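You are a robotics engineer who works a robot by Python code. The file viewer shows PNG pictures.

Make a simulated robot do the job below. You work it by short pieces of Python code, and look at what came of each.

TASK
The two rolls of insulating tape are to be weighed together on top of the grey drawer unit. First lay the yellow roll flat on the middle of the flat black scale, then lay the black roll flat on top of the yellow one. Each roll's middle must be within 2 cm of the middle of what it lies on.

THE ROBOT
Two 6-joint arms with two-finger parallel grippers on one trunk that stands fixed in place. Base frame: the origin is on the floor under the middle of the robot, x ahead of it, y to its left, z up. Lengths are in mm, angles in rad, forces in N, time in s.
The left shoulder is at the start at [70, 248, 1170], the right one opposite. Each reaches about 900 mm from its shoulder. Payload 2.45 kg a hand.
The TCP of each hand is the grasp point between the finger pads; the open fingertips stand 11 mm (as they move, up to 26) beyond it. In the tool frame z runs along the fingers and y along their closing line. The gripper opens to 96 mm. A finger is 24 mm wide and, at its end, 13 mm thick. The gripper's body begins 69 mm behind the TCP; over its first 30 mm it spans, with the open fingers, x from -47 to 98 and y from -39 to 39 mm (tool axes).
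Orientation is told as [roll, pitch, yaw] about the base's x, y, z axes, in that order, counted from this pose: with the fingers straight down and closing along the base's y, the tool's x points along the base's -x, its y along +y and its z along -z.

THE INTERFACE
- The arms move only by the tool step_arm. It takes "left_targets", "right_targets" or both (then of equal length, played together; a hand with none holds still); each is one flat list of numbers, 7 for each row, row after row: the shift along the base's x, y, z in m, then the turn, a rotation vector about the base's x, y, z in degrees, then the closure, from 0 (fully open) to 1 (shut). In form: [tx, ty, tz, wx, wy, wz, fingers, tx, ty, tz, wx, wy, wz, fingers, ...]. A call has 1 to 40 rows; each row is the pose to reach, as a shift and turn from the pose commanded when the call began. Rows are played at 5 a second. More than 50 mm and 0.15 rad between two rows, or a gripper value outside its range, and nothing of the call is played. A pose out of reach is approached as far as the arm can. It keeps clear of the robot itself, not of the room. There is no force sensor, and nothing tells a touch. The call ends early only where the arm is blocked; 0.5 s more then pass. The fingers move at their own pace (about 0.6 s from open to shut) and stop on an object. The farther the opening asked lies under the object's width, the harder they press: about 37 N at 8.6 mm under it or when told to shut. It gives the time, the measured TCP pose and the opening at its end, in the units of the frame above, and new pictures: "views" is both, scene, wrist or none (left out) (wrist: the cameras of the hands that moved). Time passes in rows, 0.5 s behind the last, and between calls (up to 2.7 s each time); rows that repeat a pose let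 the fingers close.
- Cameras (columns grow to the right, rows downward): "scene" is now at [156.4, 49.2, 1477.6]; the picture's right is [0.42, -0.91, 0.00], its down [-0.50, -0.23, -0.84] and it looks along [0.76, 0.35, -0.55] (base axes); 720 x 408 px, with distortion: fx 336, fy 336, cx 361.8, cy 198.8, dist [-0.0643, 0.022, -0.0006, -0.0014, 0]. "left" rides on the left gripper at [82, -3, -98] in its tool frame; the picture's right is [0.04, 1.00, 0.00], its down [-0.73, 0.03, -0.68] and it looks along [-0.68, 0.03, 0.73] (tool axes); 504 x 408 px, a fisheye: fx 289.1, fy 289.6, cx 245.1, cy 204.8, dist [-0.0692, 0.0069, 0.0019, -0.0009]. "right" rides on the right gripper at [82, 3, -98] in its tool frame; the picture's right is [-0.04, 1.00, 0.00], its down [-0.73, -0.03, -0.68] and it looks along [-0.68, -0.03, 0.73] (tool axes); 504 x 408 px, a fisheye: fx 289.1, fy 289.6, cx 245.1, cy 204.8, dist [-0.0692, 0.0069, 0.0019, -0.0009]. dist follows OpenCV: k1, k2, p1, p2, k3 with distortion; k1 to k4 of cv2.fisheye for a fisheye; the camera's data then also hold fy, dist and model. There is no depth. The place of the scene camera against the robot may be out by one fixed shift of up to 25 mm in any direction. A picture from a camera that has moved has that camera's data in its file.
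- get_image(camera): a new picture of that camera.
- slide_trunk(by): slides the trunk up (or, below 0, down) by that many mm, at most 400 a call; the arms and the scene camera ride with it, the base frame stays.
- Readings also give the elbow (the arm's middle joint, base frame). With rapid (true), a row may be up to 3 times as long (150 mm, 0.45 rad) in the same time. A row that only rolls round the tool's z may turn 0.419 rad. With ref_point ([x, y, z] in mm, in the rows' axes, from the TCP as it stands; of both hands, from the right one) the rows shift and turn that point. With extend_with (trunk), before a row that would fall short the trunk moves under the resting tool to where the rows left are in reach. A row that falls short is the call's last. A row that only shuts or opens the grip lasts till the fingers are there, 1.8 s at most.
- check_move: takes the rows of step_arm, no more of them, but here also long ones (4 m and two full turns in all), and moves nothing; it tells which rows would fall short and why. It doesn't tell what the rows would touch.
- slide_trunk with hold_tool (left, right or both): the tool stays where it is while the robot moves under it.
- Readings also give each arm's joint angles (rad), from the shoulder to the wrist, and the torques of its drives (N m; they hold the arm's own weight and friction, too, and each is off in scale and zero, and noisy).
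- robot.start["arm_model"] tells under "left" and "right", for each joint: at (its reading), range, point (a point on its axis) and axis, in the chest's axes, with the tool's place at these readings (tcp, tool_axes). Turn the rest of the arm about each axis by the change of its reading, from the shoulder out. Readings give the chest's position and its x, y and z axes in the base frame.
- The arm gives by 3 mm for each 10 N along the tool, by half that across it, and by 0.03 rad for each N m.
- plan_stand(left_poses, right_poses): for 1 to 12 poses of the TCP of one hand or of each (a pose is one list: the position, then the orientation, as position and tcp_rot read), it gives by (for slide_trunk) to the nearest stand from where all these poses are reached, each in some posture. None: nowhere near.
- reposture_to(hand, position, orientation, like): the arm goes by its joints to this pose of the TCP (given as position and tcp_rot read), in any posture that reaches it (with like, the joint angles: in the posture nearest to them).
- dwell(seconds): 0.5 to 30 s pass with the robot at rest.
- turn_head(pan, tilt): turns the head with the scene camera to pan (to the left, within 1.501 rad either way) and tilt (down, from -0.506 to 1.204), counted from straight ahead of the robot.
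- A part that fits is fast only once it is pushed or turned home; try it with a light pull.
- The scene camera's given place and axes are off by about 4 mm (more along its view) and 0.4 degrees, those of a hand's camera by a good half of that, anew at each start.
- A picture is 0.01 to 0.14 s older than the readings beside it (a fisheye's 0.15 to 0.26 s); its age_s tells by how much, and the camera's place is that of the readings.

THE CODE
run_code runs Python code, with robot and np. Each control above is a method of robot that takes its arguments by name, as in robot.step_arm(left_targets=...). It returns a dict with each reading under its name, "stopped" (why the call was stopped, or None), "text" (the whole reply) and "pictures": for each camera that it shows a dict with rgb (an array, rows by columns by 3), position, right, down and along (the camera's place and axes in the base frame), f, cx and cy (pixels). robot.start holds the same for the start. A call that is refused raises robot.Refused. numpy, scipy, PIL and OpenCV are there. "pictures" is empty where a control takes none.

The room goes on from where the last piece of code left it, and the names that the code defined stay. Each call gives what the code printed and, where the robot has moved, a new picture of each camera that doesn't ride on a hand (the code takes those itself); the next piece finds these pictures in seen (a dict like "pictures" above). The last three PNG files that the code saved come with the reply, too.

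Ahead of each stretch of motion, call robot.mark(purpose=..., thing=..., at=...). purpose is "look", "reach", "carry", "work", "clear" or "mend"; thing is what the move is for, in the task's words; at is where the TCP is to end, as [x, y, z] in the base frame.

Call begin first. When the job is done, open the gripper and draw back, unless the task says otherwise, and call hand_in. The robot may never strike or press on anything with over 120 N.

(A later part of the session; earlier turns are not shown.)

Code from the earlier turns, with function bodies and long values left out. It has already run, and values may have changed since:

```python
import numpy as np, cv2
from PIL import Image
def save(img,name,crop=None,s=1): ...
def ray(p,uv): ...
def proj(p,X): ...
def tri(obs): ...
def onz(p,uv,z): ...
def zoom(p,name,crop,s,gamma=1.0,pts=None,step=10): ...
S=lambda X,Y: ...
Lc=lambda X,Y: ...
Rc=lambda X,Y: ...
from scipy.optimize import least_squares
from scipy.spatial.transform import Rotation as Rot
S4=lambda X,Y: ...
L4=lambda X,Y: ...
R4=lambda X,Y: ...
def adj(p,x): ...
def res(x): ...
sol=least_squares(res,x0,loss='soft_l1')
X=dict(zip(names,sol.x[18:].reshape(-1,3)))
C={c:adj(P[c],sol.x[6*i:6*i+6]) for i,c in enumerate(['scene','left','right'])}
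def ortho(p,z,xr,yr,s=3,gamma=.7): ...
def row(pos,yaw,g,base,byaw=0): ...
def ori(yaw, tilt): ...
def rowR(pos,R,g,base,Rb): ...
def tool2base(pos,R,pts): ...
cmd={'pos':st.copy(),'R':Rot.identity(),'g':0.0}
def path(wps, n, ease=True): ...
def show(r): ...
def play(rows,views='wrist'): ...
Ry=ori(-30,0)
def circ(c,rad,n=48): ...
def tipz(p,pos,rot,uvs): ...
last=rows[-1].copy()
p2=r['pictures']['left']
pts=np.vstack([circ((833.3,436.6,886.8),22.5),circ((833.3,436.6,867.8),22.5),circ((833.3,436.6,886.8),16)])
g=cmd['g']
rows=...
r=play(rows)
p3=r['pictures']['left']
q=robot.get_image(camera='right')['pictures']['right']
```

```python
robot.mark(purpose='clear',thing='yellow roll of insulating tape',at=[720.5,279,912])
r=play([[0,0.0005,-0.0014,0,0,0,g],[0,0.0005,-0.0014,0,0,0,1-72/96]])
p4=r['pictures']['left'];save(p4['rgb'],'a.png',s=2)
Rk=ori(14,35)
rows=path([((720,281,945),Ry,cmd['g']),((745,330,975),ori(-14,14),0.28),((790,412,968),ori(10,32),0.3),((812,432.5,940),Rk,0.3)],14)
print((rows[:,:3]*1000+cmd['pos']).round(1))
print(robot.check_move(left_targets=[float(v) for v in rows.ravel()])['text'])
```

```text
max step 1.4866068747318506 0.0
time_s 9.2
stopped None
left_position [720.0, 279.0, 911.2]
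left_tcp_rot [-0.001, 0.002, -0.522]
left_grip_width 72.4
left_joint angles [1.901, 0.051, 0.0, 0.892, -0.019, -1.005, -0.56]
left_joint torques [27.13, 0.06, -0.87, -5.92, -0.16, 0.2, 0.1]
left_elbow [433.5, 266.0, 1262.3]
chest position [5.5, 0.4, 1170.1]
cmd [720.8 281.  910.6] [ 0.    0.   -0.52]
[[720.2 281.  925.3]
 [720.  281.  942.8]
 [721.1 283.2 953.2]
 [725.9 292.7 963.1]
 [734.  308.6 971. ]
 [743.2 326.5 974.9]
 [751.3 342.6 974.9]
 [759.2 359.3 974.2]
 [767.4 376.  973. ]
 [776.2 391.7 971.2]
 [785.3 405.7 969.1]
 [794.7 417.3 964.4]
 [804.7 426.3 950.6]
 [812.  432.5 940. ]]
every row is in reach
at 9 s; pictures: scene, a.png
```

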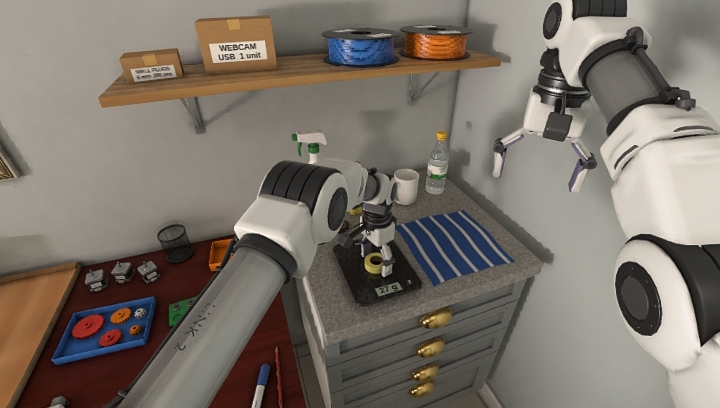

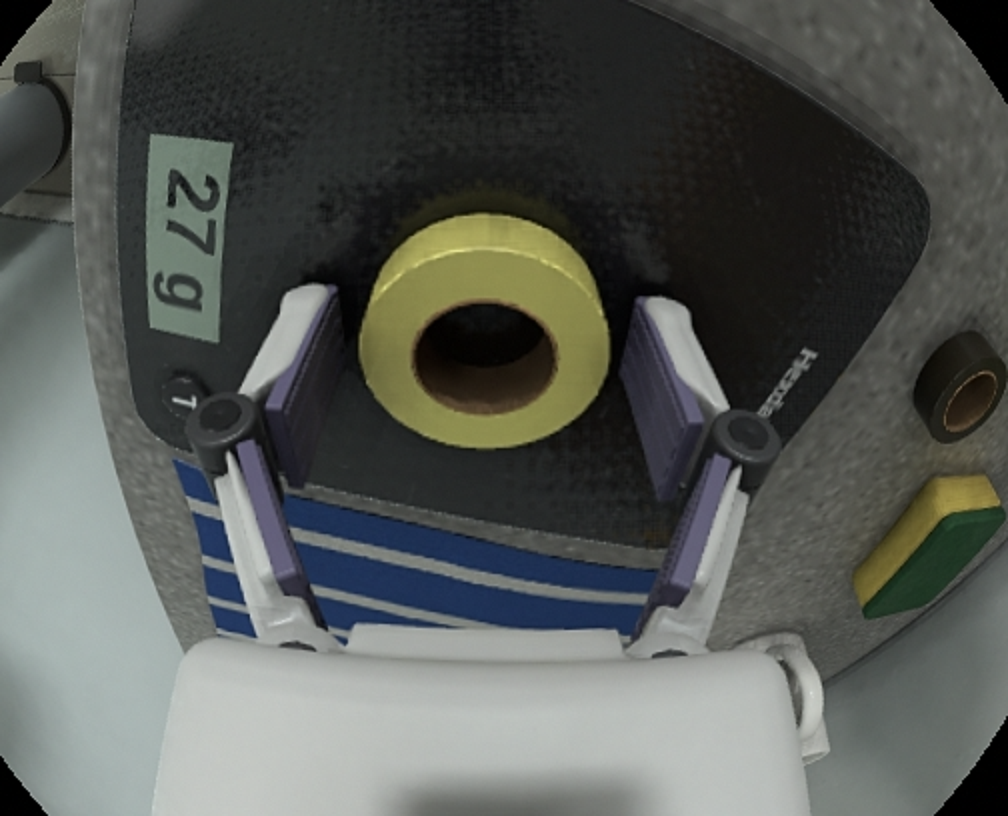

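```python
robot.mark(purpose='reach',thing='black roll of insulating tape',at=[833,438,897])
r=play(rows)
p5=r['pictures']['left'];save(p5['rgb'],'a.png',s=2)
cb=np.array([834.,438,0])
pts=np.vstack([circ(cb+[0,0,886.5],22.5),circ(cb+[0,0,867.5],22.5),circ(cb+[0,0,886.5],16)])
uv=proj(p5,pts);c=uv.mean(0).astype(int)
zoom(p5,'b.png',(c[0]-55,c[1]-50,c[0]+55,c[1]+50),9,.6,pts=uv)
q=robot.get_image(camera='right')['pictures']['right'];zoom(q,'c.png',(330,0,504,200),5,.7)
```

```text
max step 20.52899483358316 0.1315656152687933
time_s 12.6
stopped None
left_position [811.7, 431.6, 940.3]
left_tcp_rot [-0.003, -0.611, 0.247]
left_grip_width 67.7
left_joint angles [1.918, 0.265, 0.0, 0.937, -0.199, -0.36, 0.134]
left_joint torques [26.27, -2.4, -0.99, -7.05, -0.22, 1.03, 0.14]
left_elbow [424.8, 347.0, 1263.3]
chest position [7.0, 1.9, 1170.2]
cmd [812.  432.5 940. ] [ 0.   -0.61  0.24]
at 13 s; pictures: scene, a.png, b.png, c.png
```

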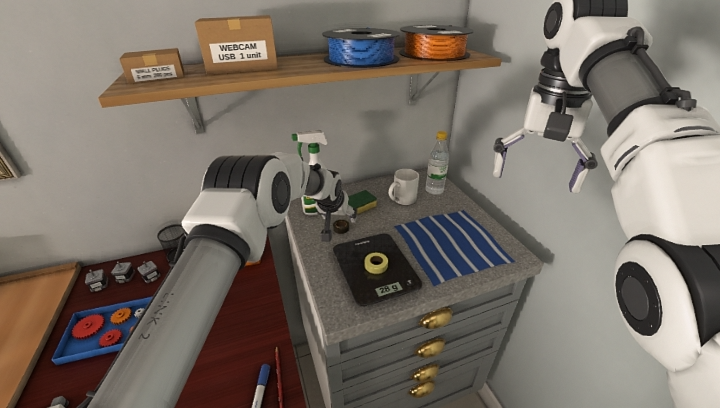

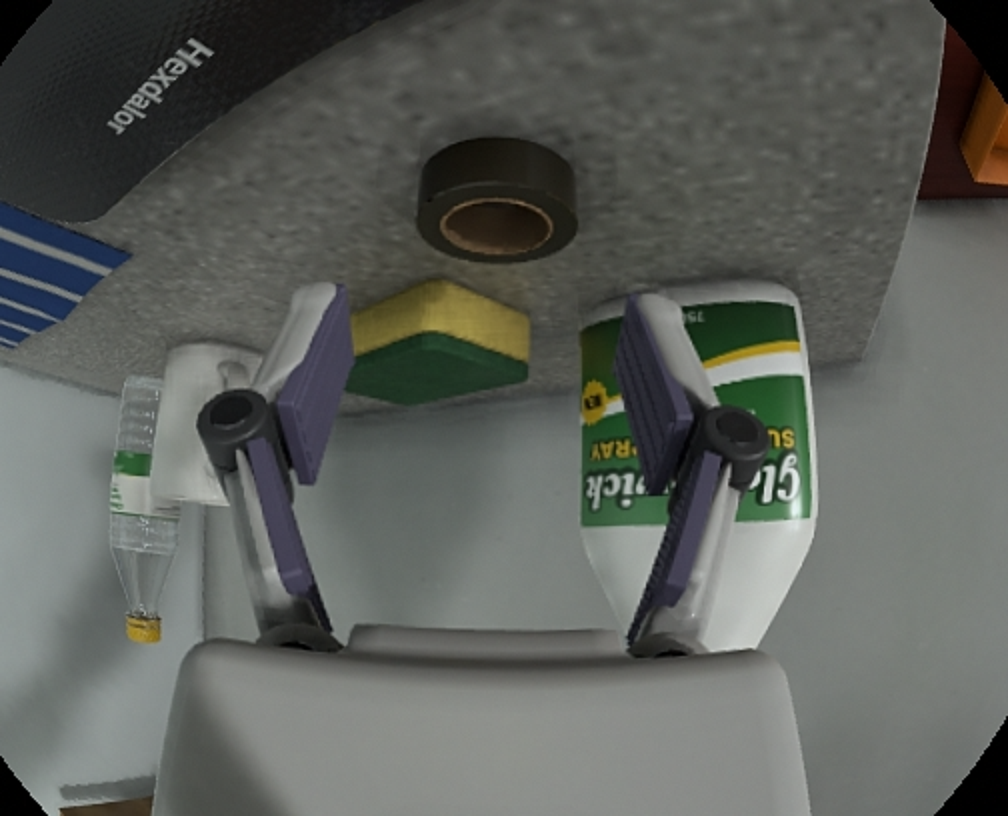

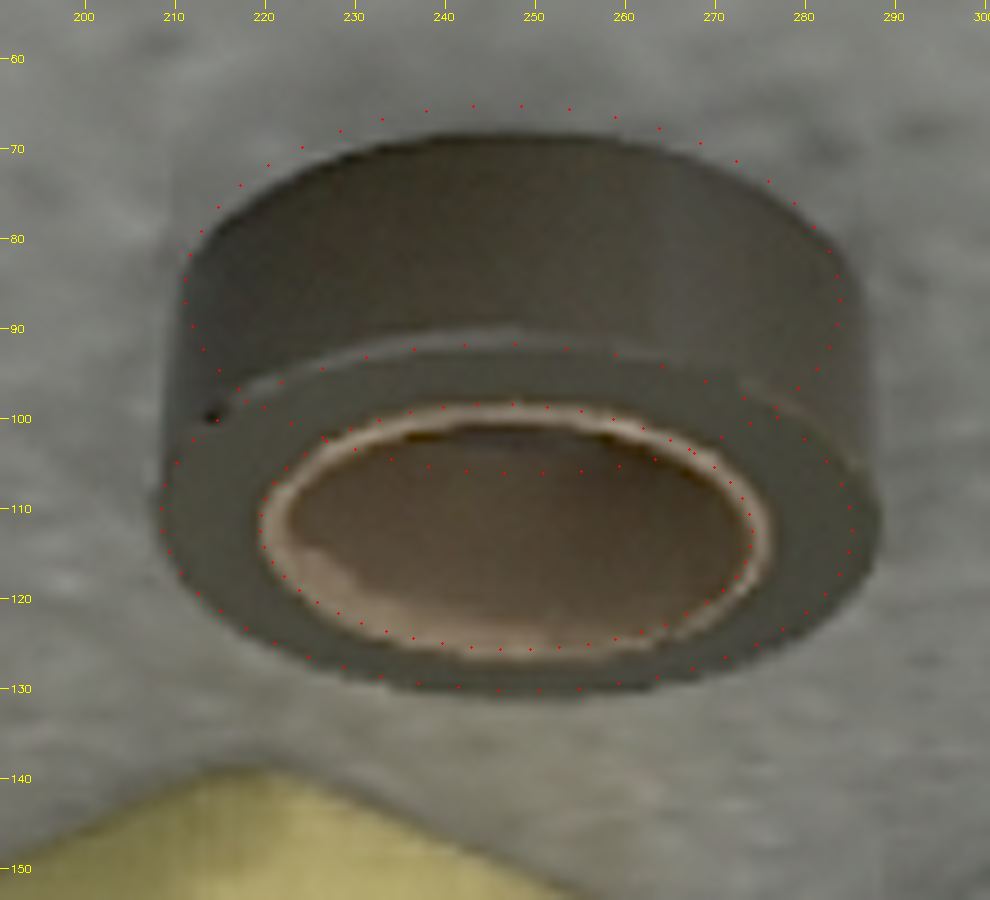

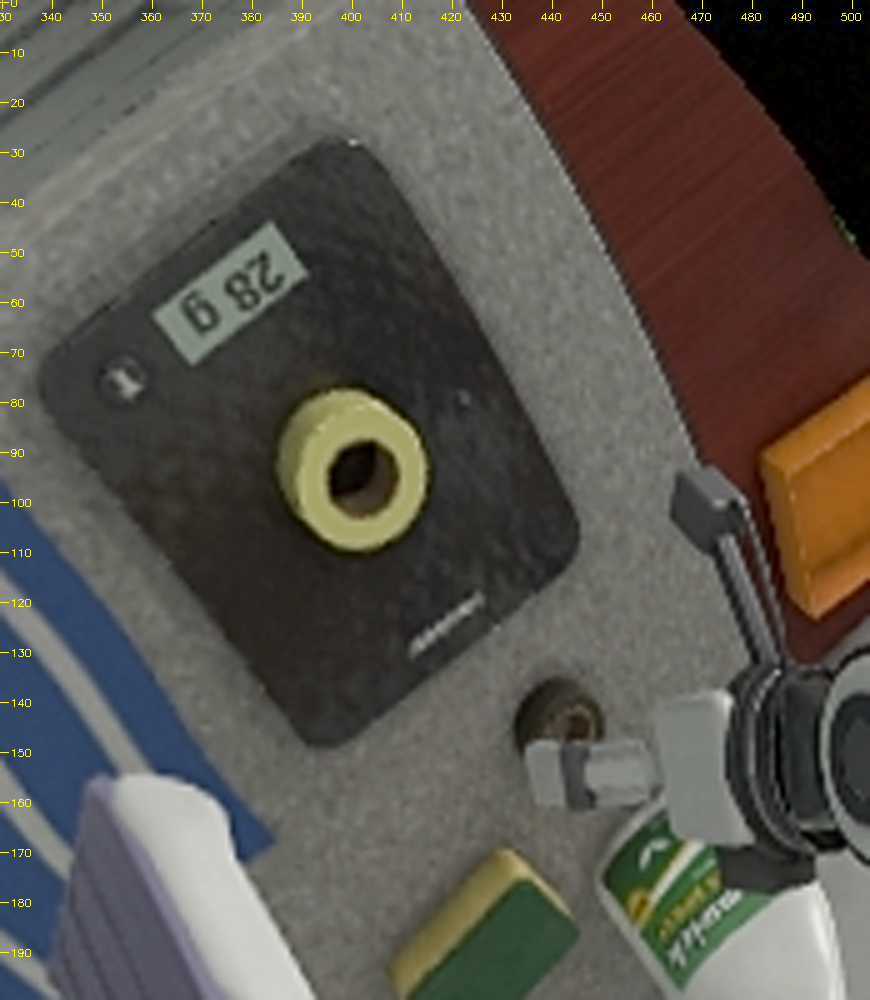

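```python
Z5=lambda L:np.array([(191+a/9-.5,54+b/9-.5) for a,b in L])
Z2=lambda L:np.array([(355+a/12-.5,270+b/12-.5) for a,b in L])
obs=[(p5,'top',Z5([(158,520),(881,520),(520,700),(250,637),(790,640),(500,338),(300,370)])),
(p5,'bot',Z5([(510,131),(350,153),(240,210),(680,155),(790,213)])),
(p5,'core',Z5([(260,535),(770,535),(515,403),(515,659)])),
(p2,'top',Z2([(690,350),(160,540),(270,583),(450,548),(600,460)])),
(p2,'bot',Z2([(135,325),(240,228),(400,150),(540,125)]))]
def rs(x):
    cx,cy,zt_,zb,R1,R2,dx,dy=x;r=[]
    for p,k,uv in obs:
        W=onz(p,uv,zb if k=='bot' else zt_)
        c=np.array([cx,cy])+(np.array([dx,dy]) if p is p2 else 0)
        r+=list((np.linalg.norm(W[:,:2]-c,axis=1)-(R2 if k=='core' else R1))/.4)
    return r+[dx/1,dy/1,(zb-868)/1]
s=least_squares(rs,[834,438,886,868,23,16,0,0]);print(s.x,s.cost)
print(tipz(p5,[811.7,431.6,940.3],[-0.003,-0.611,0.247],[((172,143),12),((177,181),-12),((313.5,148.5),12),((307,185),-12)]))
Cq=adj(q,sol.x[12:18])
Image.fromarray(ortho(Cq,906,(600,860),(140,440),s=3)).save('a.png')
```

```text
[835.74 439.11 885.58 869.01  23.69  16.92   0.95   0.57] 10.960512568567857
[ 12.   -35.65  20.75]
[-12.   -35.58  21.29]
[12.   33.34 20.04]
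[-12.    34.4   21.38]
None
at 13 s; pictures: a.png
```

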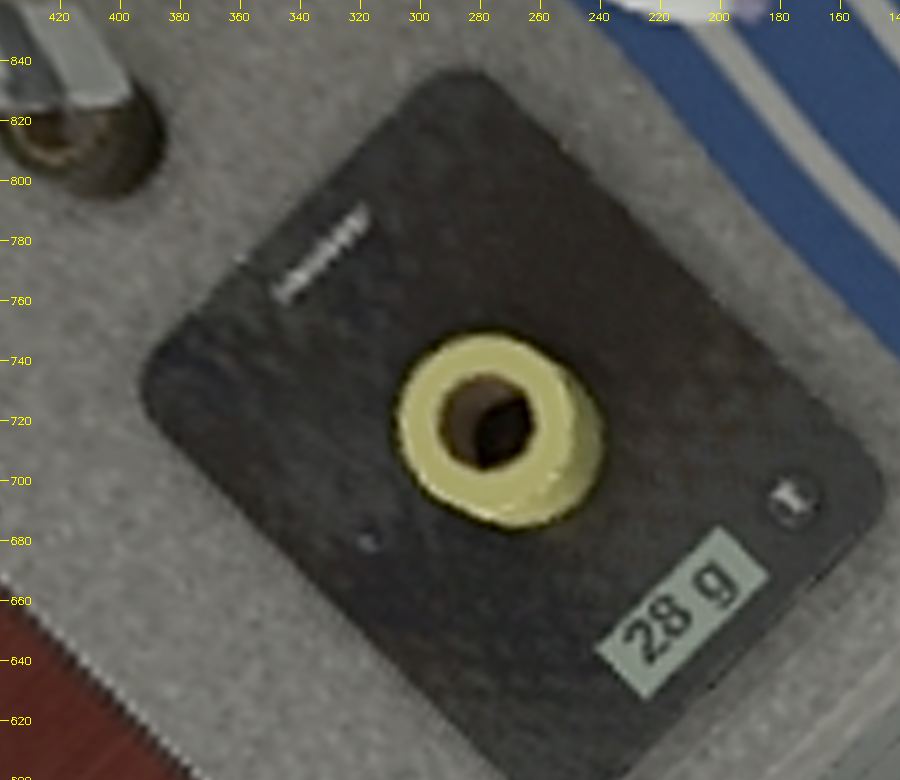

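```python
robot.mark(purpose='reach',thing='black roll of insulating tape',at=[832.5,438,897.5])
rows=path([((825,436.8,918),Rk,0.3),((832.5,438.8,897.3),Rk,0.3)],5)
last=rows[-1].copy();last[6]=1-39/96
r=play(np.vstack([rows,last]))
p6=r['pictures']['left'];save(p6['rgb'],'a.png',s=2)
q=robot.get_image(camera='right')['pictures']['right'];zoom(q,'c.png',(370,60,504,200),7,.7)
pts=np.vstack([circ([835.3,438.8,885.5],23.5),circ([835.3,438.8,868.5],23.5)])
zoom(p6,'b.png',(170,100,320,220),7,.6,pts=proj(p6,pts))
```

```text
max step 12.875523636108941 1.189220067188133e-16
time_s 14.7
stopped None
left_position [833.8, 437.9, 898.2]
left_tcp_rot [-0.002, -0.609, 0.249]
left_grip_width 47.3
left_joint angles [1.73, 0.251, 0.0, 0.661, -0.068, -0.452, 0.037]
left_joint torques [26.41, -0.44, -0.82, -6.76, -0.11, 0.91, 0.13]
left_elbow [435.9, 342.4, 1195.5]
chest position [7.1, 1.7, 1170.2]
cmd [832.5 438.8 897.3] [-0.   -0.61  0.24]
at 15 s; pictures: scene, a.png, c.png, b.png
```

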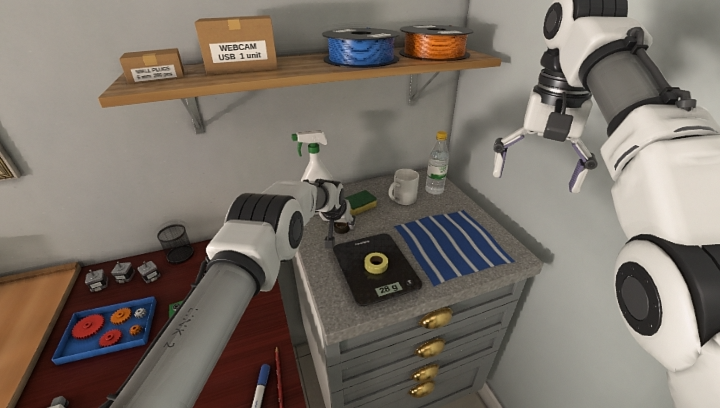

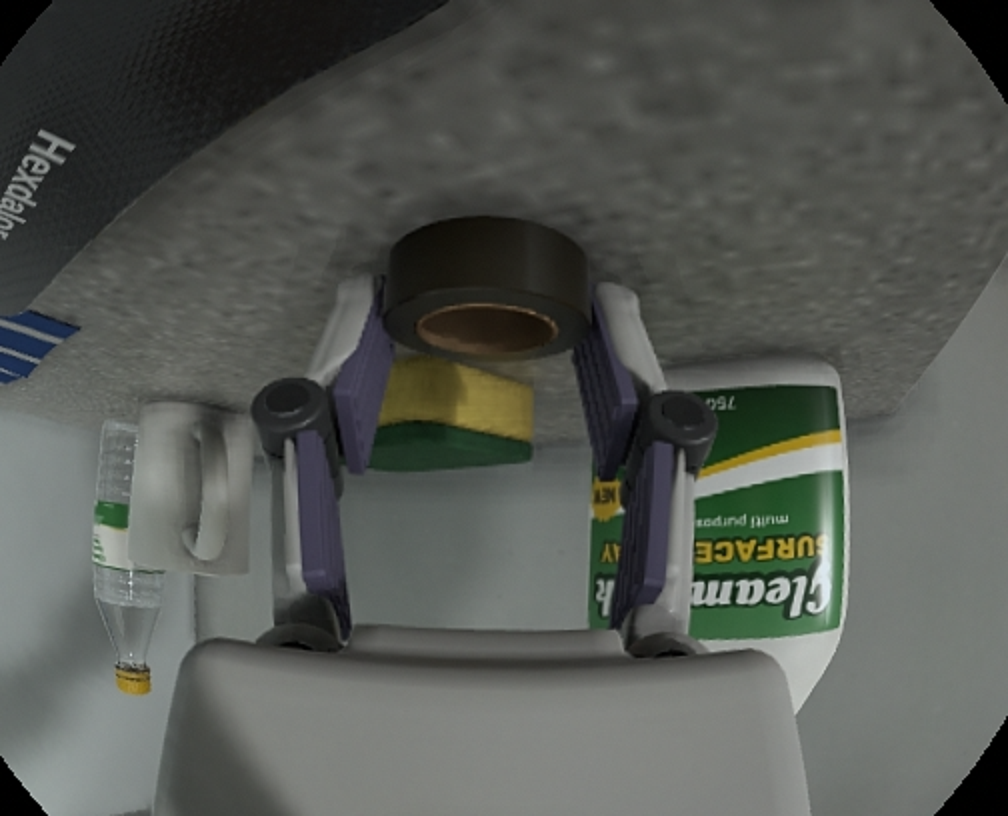

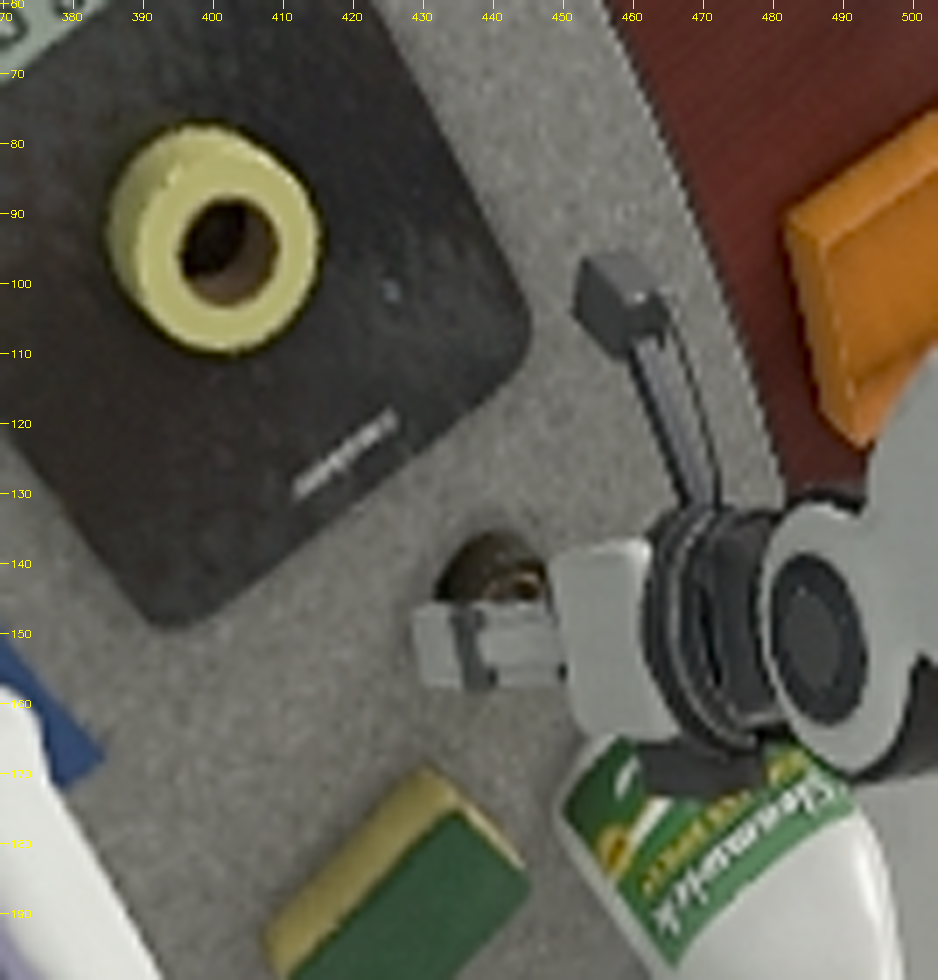

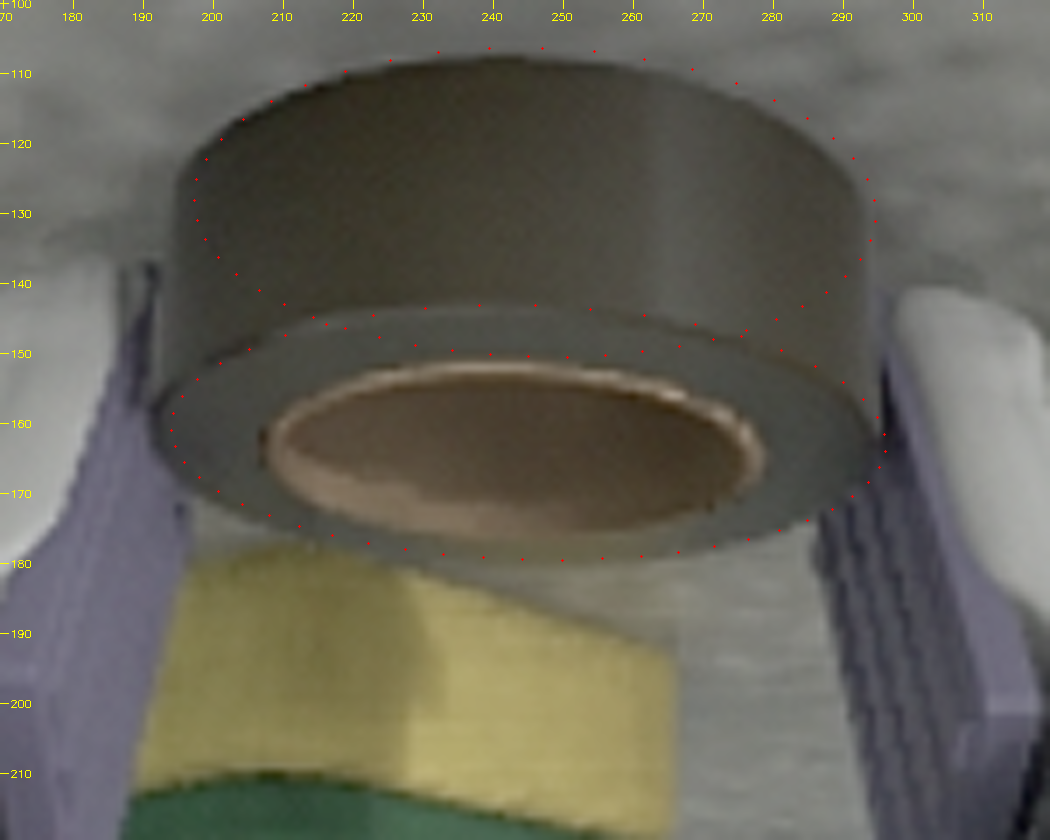

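```python
g=cmd['g']
robot.mark(purpose='carry',thing='black roll of insulating tape',at=[718.5,278.3,936])
rows=path([((829,436,930),Rk,g),((808,406,964),Rk,g),((735,302,971),Rk,g),((718.8,279.3,955),Rk,g),((718.8,279.3,936),Rk,g)],14)
print((rows[:,:3]*1000+cmd['pos']).round(1))
r=play(rows)
p7=r['pictures']['left'];save(p7['rgb'],'a.png',s=2)
q=robot.get_image(camera='right')['pictures']['right'];zoom(q,'c.png',(330,20,470,160),7,.7)
pts=np.vstack([circ([720,278.5,905.5],29.2),circ([720,278.5,886.5],29.2)])
zoom(p7,'b.png',(160,60,330,200),6,.6,pts=proj(p7,pts))
```

```text
[[832.2 438.6 906.8]
 [830.8 437.5 919.8]
 [827.9 434.9 934.3]
 [820.4 424.3 951.5]
 [809.1 407.5 963.6]
 [796.6 389.7 966.3]
 [782.  368.8 968.4]
 [766.6 346.8 969.8]
 [751.7 325.7 970.7]
 [738.8 307.3 971. ]
 [726.7 290.4 967.4]
 [719.  279.6 956.7]
 [718.8 279.3 945.8]
 [718.8 279.3 936. ]]
max step 26.92322094355594 7.316460910477542e-18
time_s 18.6
stopped None
left_position [717.8, 279.5, 936.0]
left_tcp_rot [-0.002, -0.609, 0.248]
left_grip_width 38.3
left_joint angles [2.154, 0.002, 0.0, 1.569, -1.669, -0.14, 1.871]
left_joint torques [24.43, 0.11, -1.28, -4.87, -0.22, -0.02, 0.1]
left_elbow [401.1, 249.9, 1351.3]
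chest position [5.5, 1.9, 1170.3]
cmd [718.8 279.3 936. ] [-0.   -0.61  0.24]
at 19 s; pictures: scene, a.png, c.png, b.png
```

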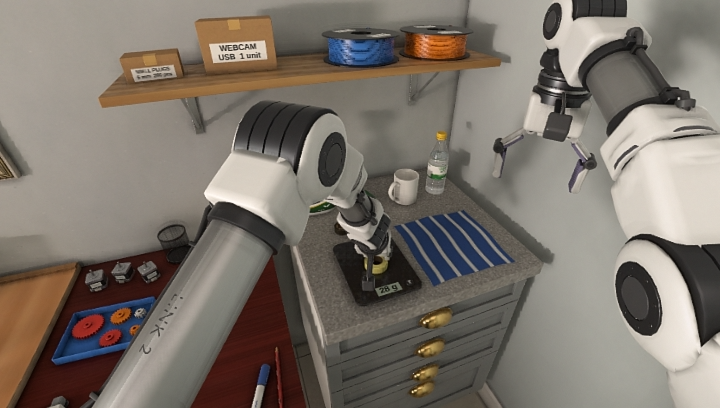

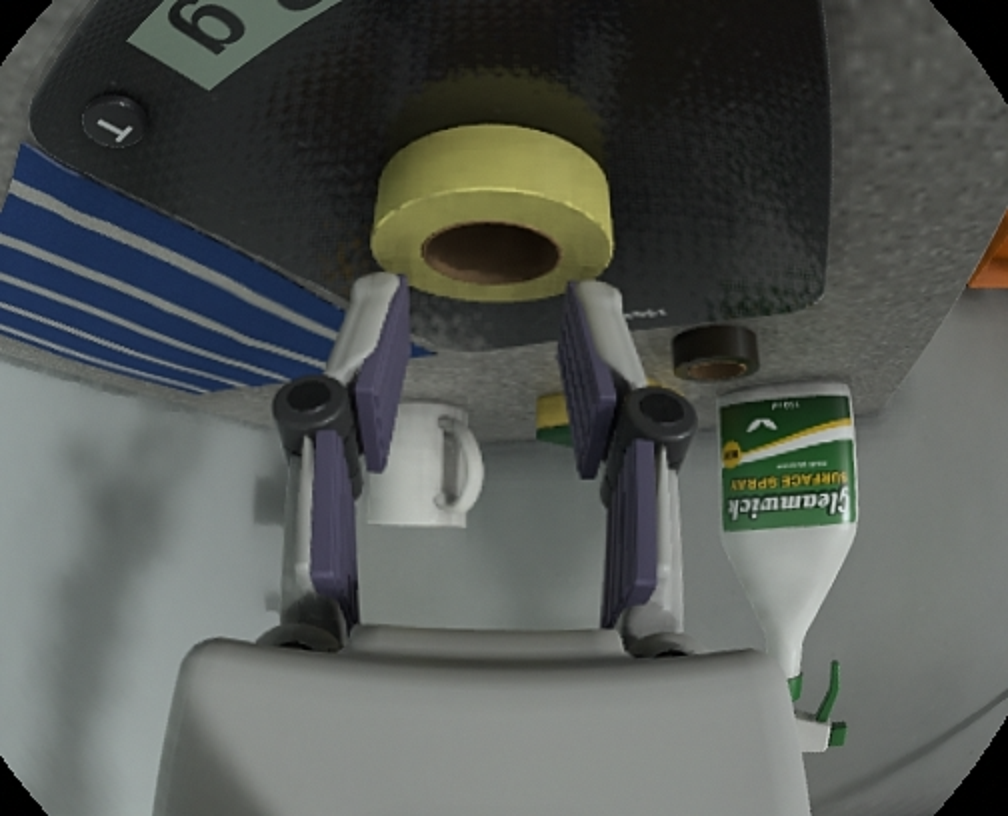

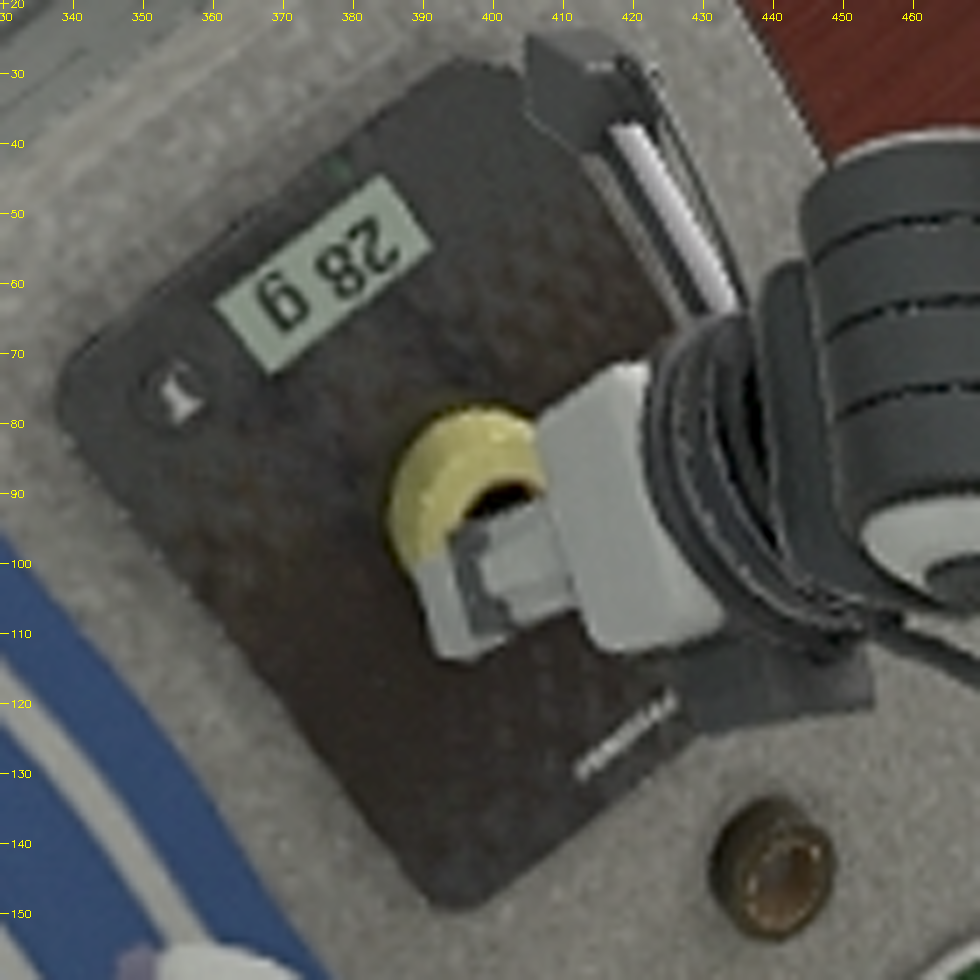

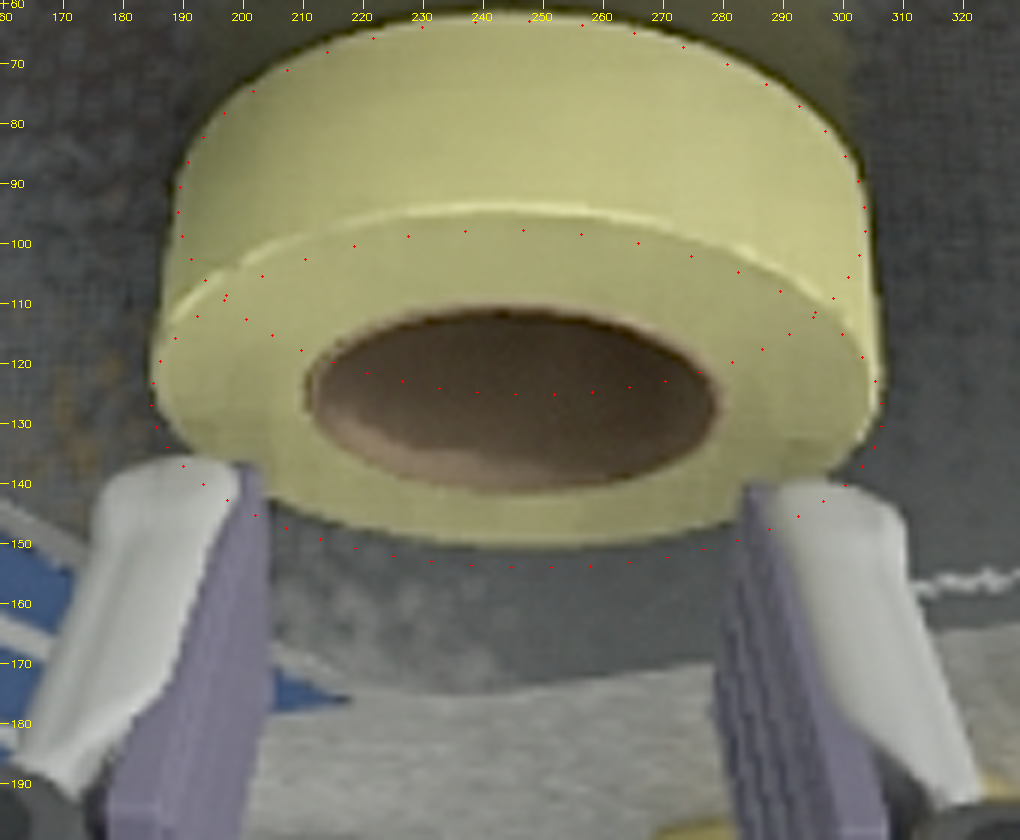

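```python
Cq=adj(q,sol.x[12:18])
a=ortho(Cq,885.5,(780,890),(385,495),s=6);b=ortho(C['right'],885.5,(780,890),(385,495),s=6)
Image.fromarray(np.hstack([b,a])).save('a.png')
a=ortho(p7,885.5,(740,890),(370,495),s=5)
Image.fromarray(a).save('b.png')
# kinematics, for the reach margin
M=robot.start['arm_model']['left']
def fk(qv):
    R=np.eye(3);t=np.zeros(3)
    for i in range(7):
        ax=np.array(M['axis'][i]);
        if np.linalg.norm(ax)<.5: continue
        Ri=Rot.from_rotvec(ax/np.linalg.norm(ax)*(qv[i]-M['at'][i])).as_matrix();pt=np.array(M['point'][i])
        t=t+R@(pt-Ri@pt);R=R@Ri
    return R@np.array(M['tcp'])+t,R@np.array(M['tool_axes']).T
for e in (0.035,.2,.3,.4,.5,.66,.9):
    t,R=fk([1.73,.251,0,e,0,-.45,0]);w=t-206.6*R[:,2];print(e,np.linalg.norm(w-np.array(M['point'][1])))
print(fk([1.73, 0.251, 0.0, 0.661, -0.068, -0.452, 0.037]))
zoom(p6,'c.png',(150,100,340,260),6,.5,pts=proj(p6,tool2base([833.8,437.9,898.2],Rot.from_euler('xyz',[-0.002,-0.609,0.249]),[[x,y,z] for x in(-12,0,12) for y in(-24,24) for z in (24.5,20,15,10,5,0)])))
```

```text
0.035 688.0606301404508
0.2 689.868602917849
0.3 688.6998544890524
0.4 685.824838206217
0.5 681.250931421048
0.66 670.4299277173809
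0.9 646.2662808391406
(array([ 825.83,  434.27, -261.56]), array([[-0.79, -0.24,  0.56],
       [-0.2 ,  0.97,  0.14],
       [-0.58, -0.  , -0.82]]))
at 19 s; pictures: a.png, b.png, c.png
```

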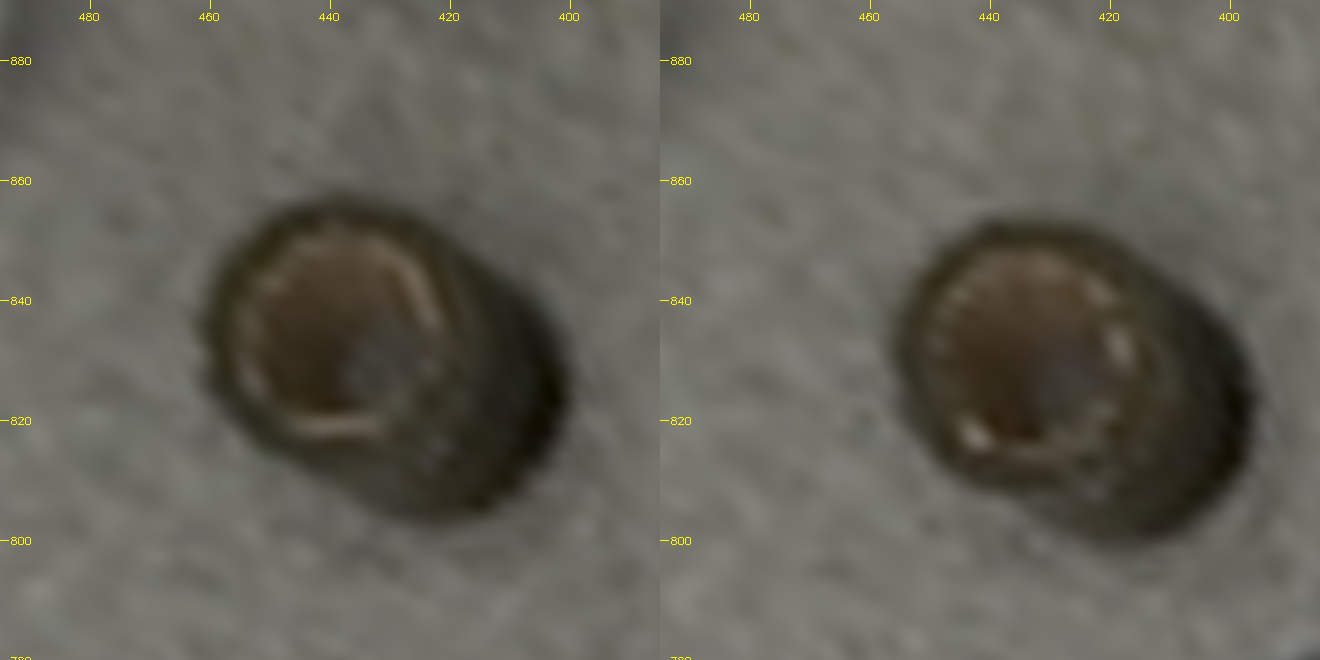

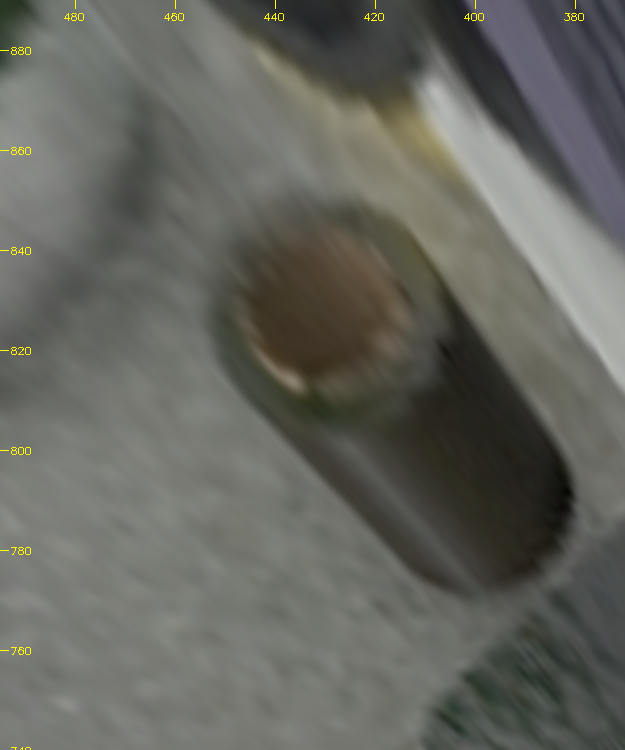

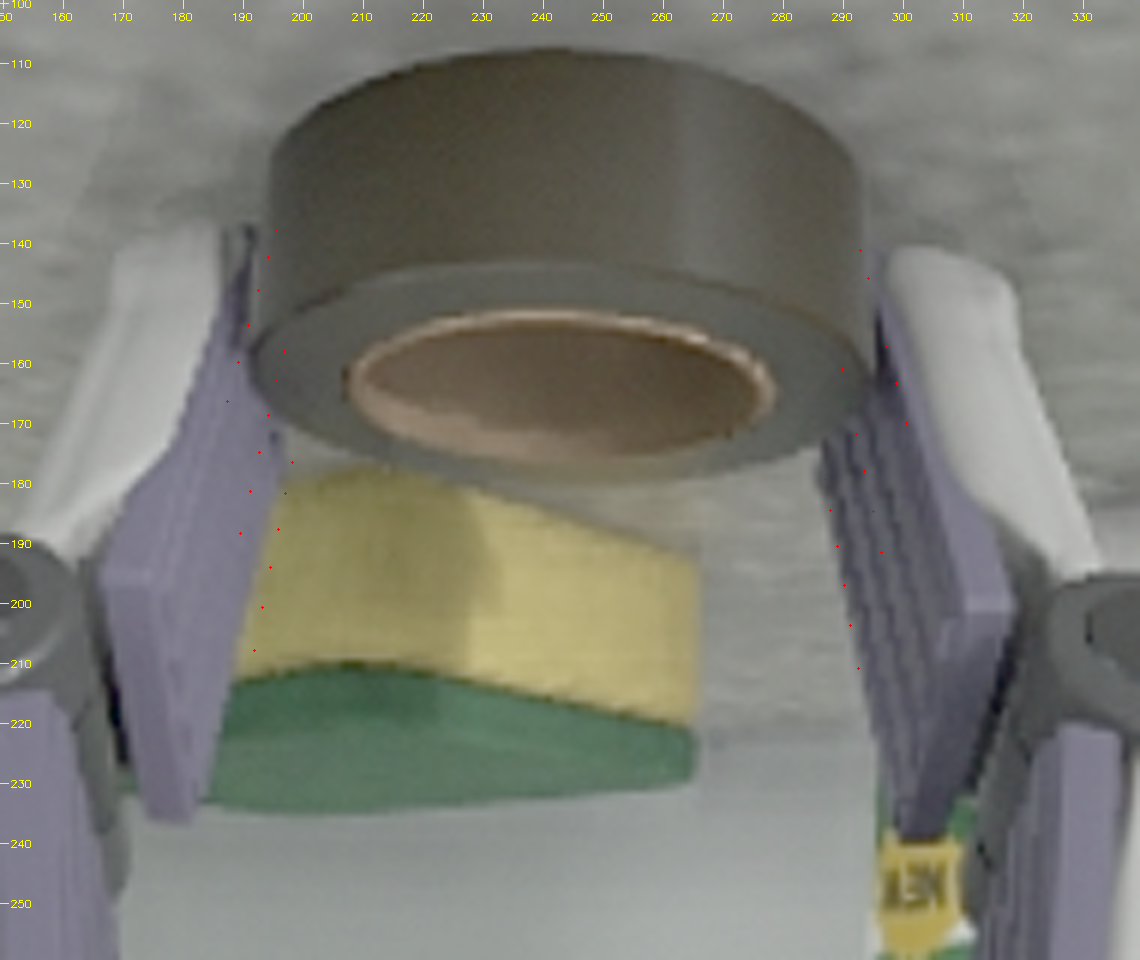

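```python
Rk2=ori(14,29)
rows=path([((722,284,958),ori(14,33),0.5),((745,325,968),ori(14,30),0.33),((792,405,958),Rk2,0.3),((812,429,930),Rk2,0.3)],11)
print((rows[:,:3]*1000+cmd['pos']).round(1))
ex=rowR((826,432.5,896),Rk2,.3,cmd['pos'],cmd['R'])
ck=robot.check_move(left_targets=[float(v) for v in rows.ravel()]+ex)['text'];print(ck)
if 'every row' in ck:
    robot.mark(purpose='mend',thing='black roll of insulating tape',at=[826,432,896])
    r=play(rows)
    p8=r['pictures']['left'];save(p8['rgb'],'a.png',s=2)
    cb=np.array([831.5,433.5,0])
    pts=np.vstack([circ(cb+[0,0,885.5],24),circ(cb+[0,0,869],24),circ(cb+[0,0,885.5],17)])
    uv=proj(p8,pts)
    zoom(p8,'b.png',(185,50,305,170),8,.6,pts=uv)
```

```text
[[719.6 280.3 947.1]
 [722.2 284.3 958.4]
 [729.7 297.4 964.3]
 [742.2 320.1 967.8]
 [754.7 342.2 967.5]
 [767.7 365.7 965.5]
 [780.3 387.4 962.2]
 [791.6 404.4 958.2]
 [800.8 416.4 949.3]
 [807.6 424.3 937.9]
 [812.  429.  930. ]]
every row is in reach
max step 26.919887442710834 0.025590553498002634
time_s 22.0
stopped None
left_position [810.3, 427.6, 931.8]
left_tcp_rot [0.002, -0.505, 0.243]
left_grip_width 66.4
left_joint angles [1.854, 0.25, 0.0, 0.785, -0.122, -0.55, 0.073]
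left_joint torques [26.63, -1.93, -1.28, -7.45, -0.06, 0.85, 0.02]
left_elbow [428.3, 340.5, 1243.7]
chest position [5.8, 2.4, 1170.3]
cmd [812. 429. 930.] [ 0.   -0.51  0.24]
at 22 s; pictures: scene, a.png, b.png
```

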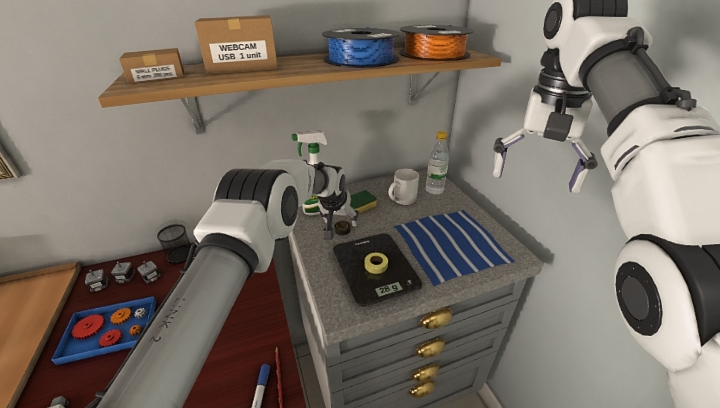

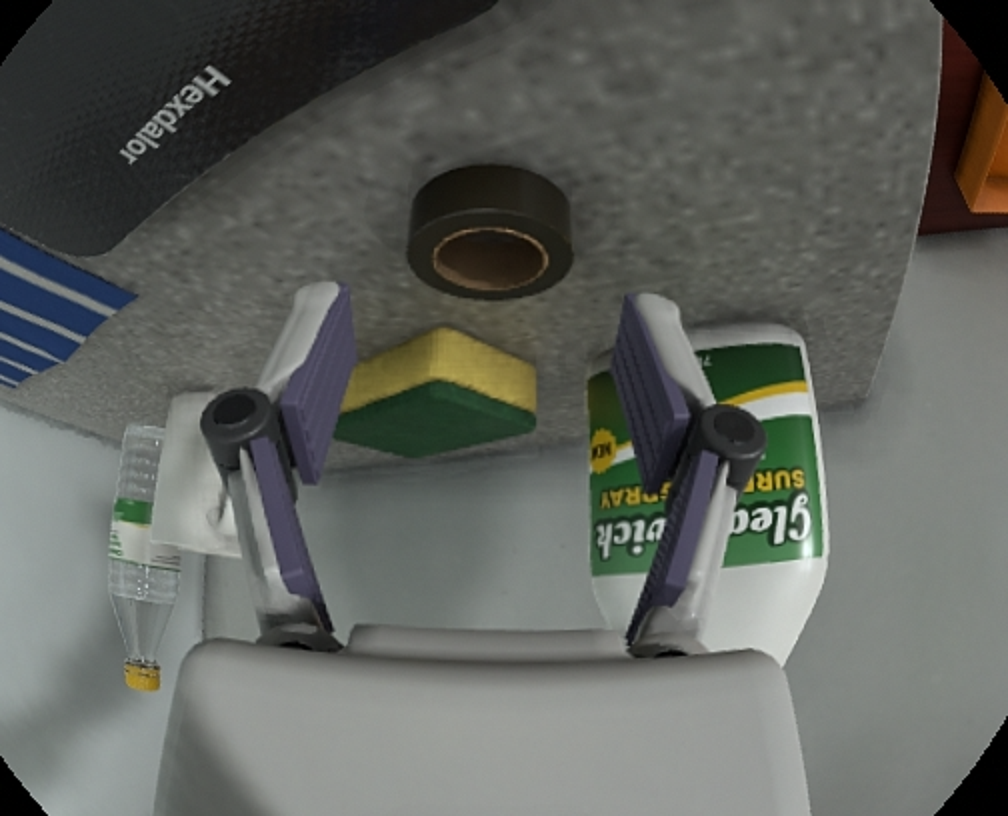

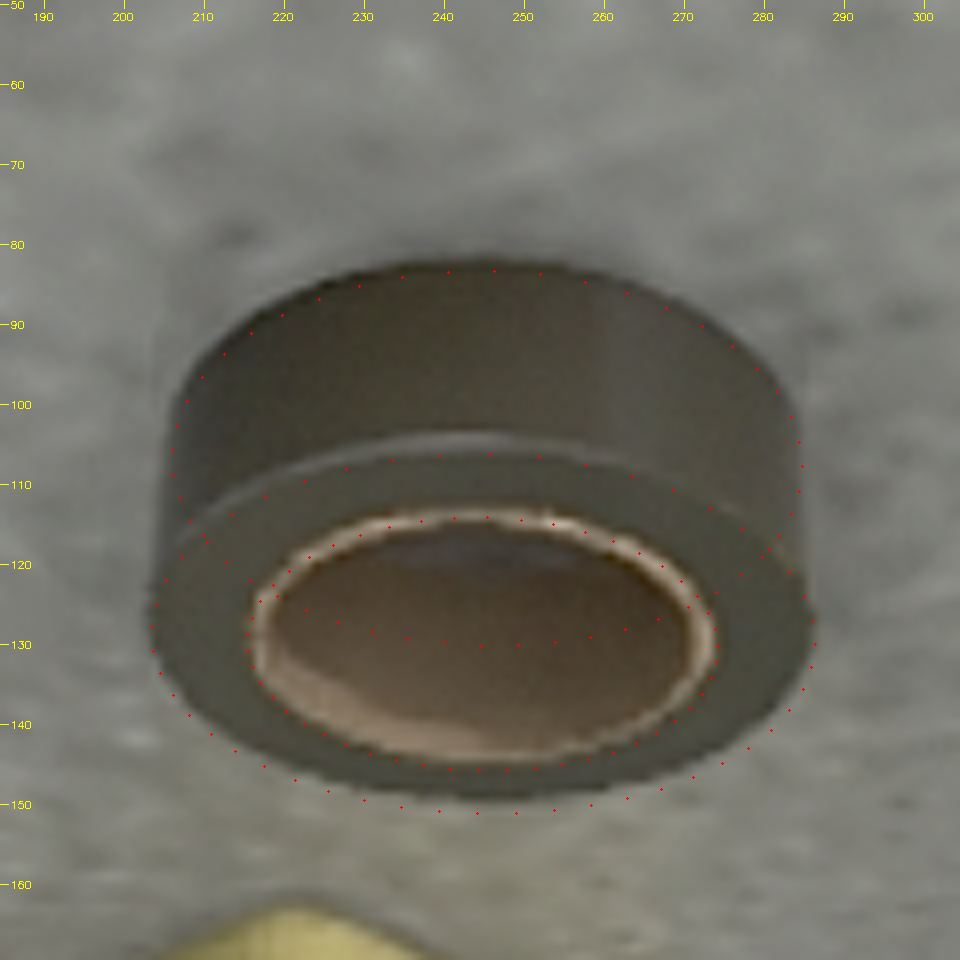

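```python
robot.mark(purpose='mend',thing='black roll of insulating tape',at=[825.5,432,896])
rows=path([((820.5,431.8,912),Rk2,0.3),((825,432.8,895.3),Rk2,0.3)],4)
last=rows[-1].copy();last[6]=0.72
r=play(np.vstack([rows,last]))
p9=r['pictures']['left'];save(p9['rgb'],'a.png',s=2)
cb=np.array([830.8,433.3,0])
pts=np.vstack([circ(cb+[0,0,885],24),circ(cb+[0,0,868.5],24)])
zoom(p9,'b.png',(150,100,340,260),6,.5,pts=proj(p9,pts))
```

```text
max step 11.84420300453655 3.260078816819098e-17
time_s 23.7
stopped None
left_position [824.6, 430.5, 897.1]
left_tcp_rot [0.002, -0.503, 0.243]
left_grip_width 47.4
left_joint angles [1.698, 0.241, 0.0, 0.559, -0.051, -0.628, 0.03]
left_joint torques [24.55, -0.13, -1.32, -6.53, -0.1, 0.53, 0.17]
left_elbow [435.0, 338.4, 1182.5]
chest position [4.3, 0.7, 1170.0]
cmd [825.  432.8 895.3] [ 0.   -0.51  0.24]
at 24 s; pictures: scene, a.png, b.png
```

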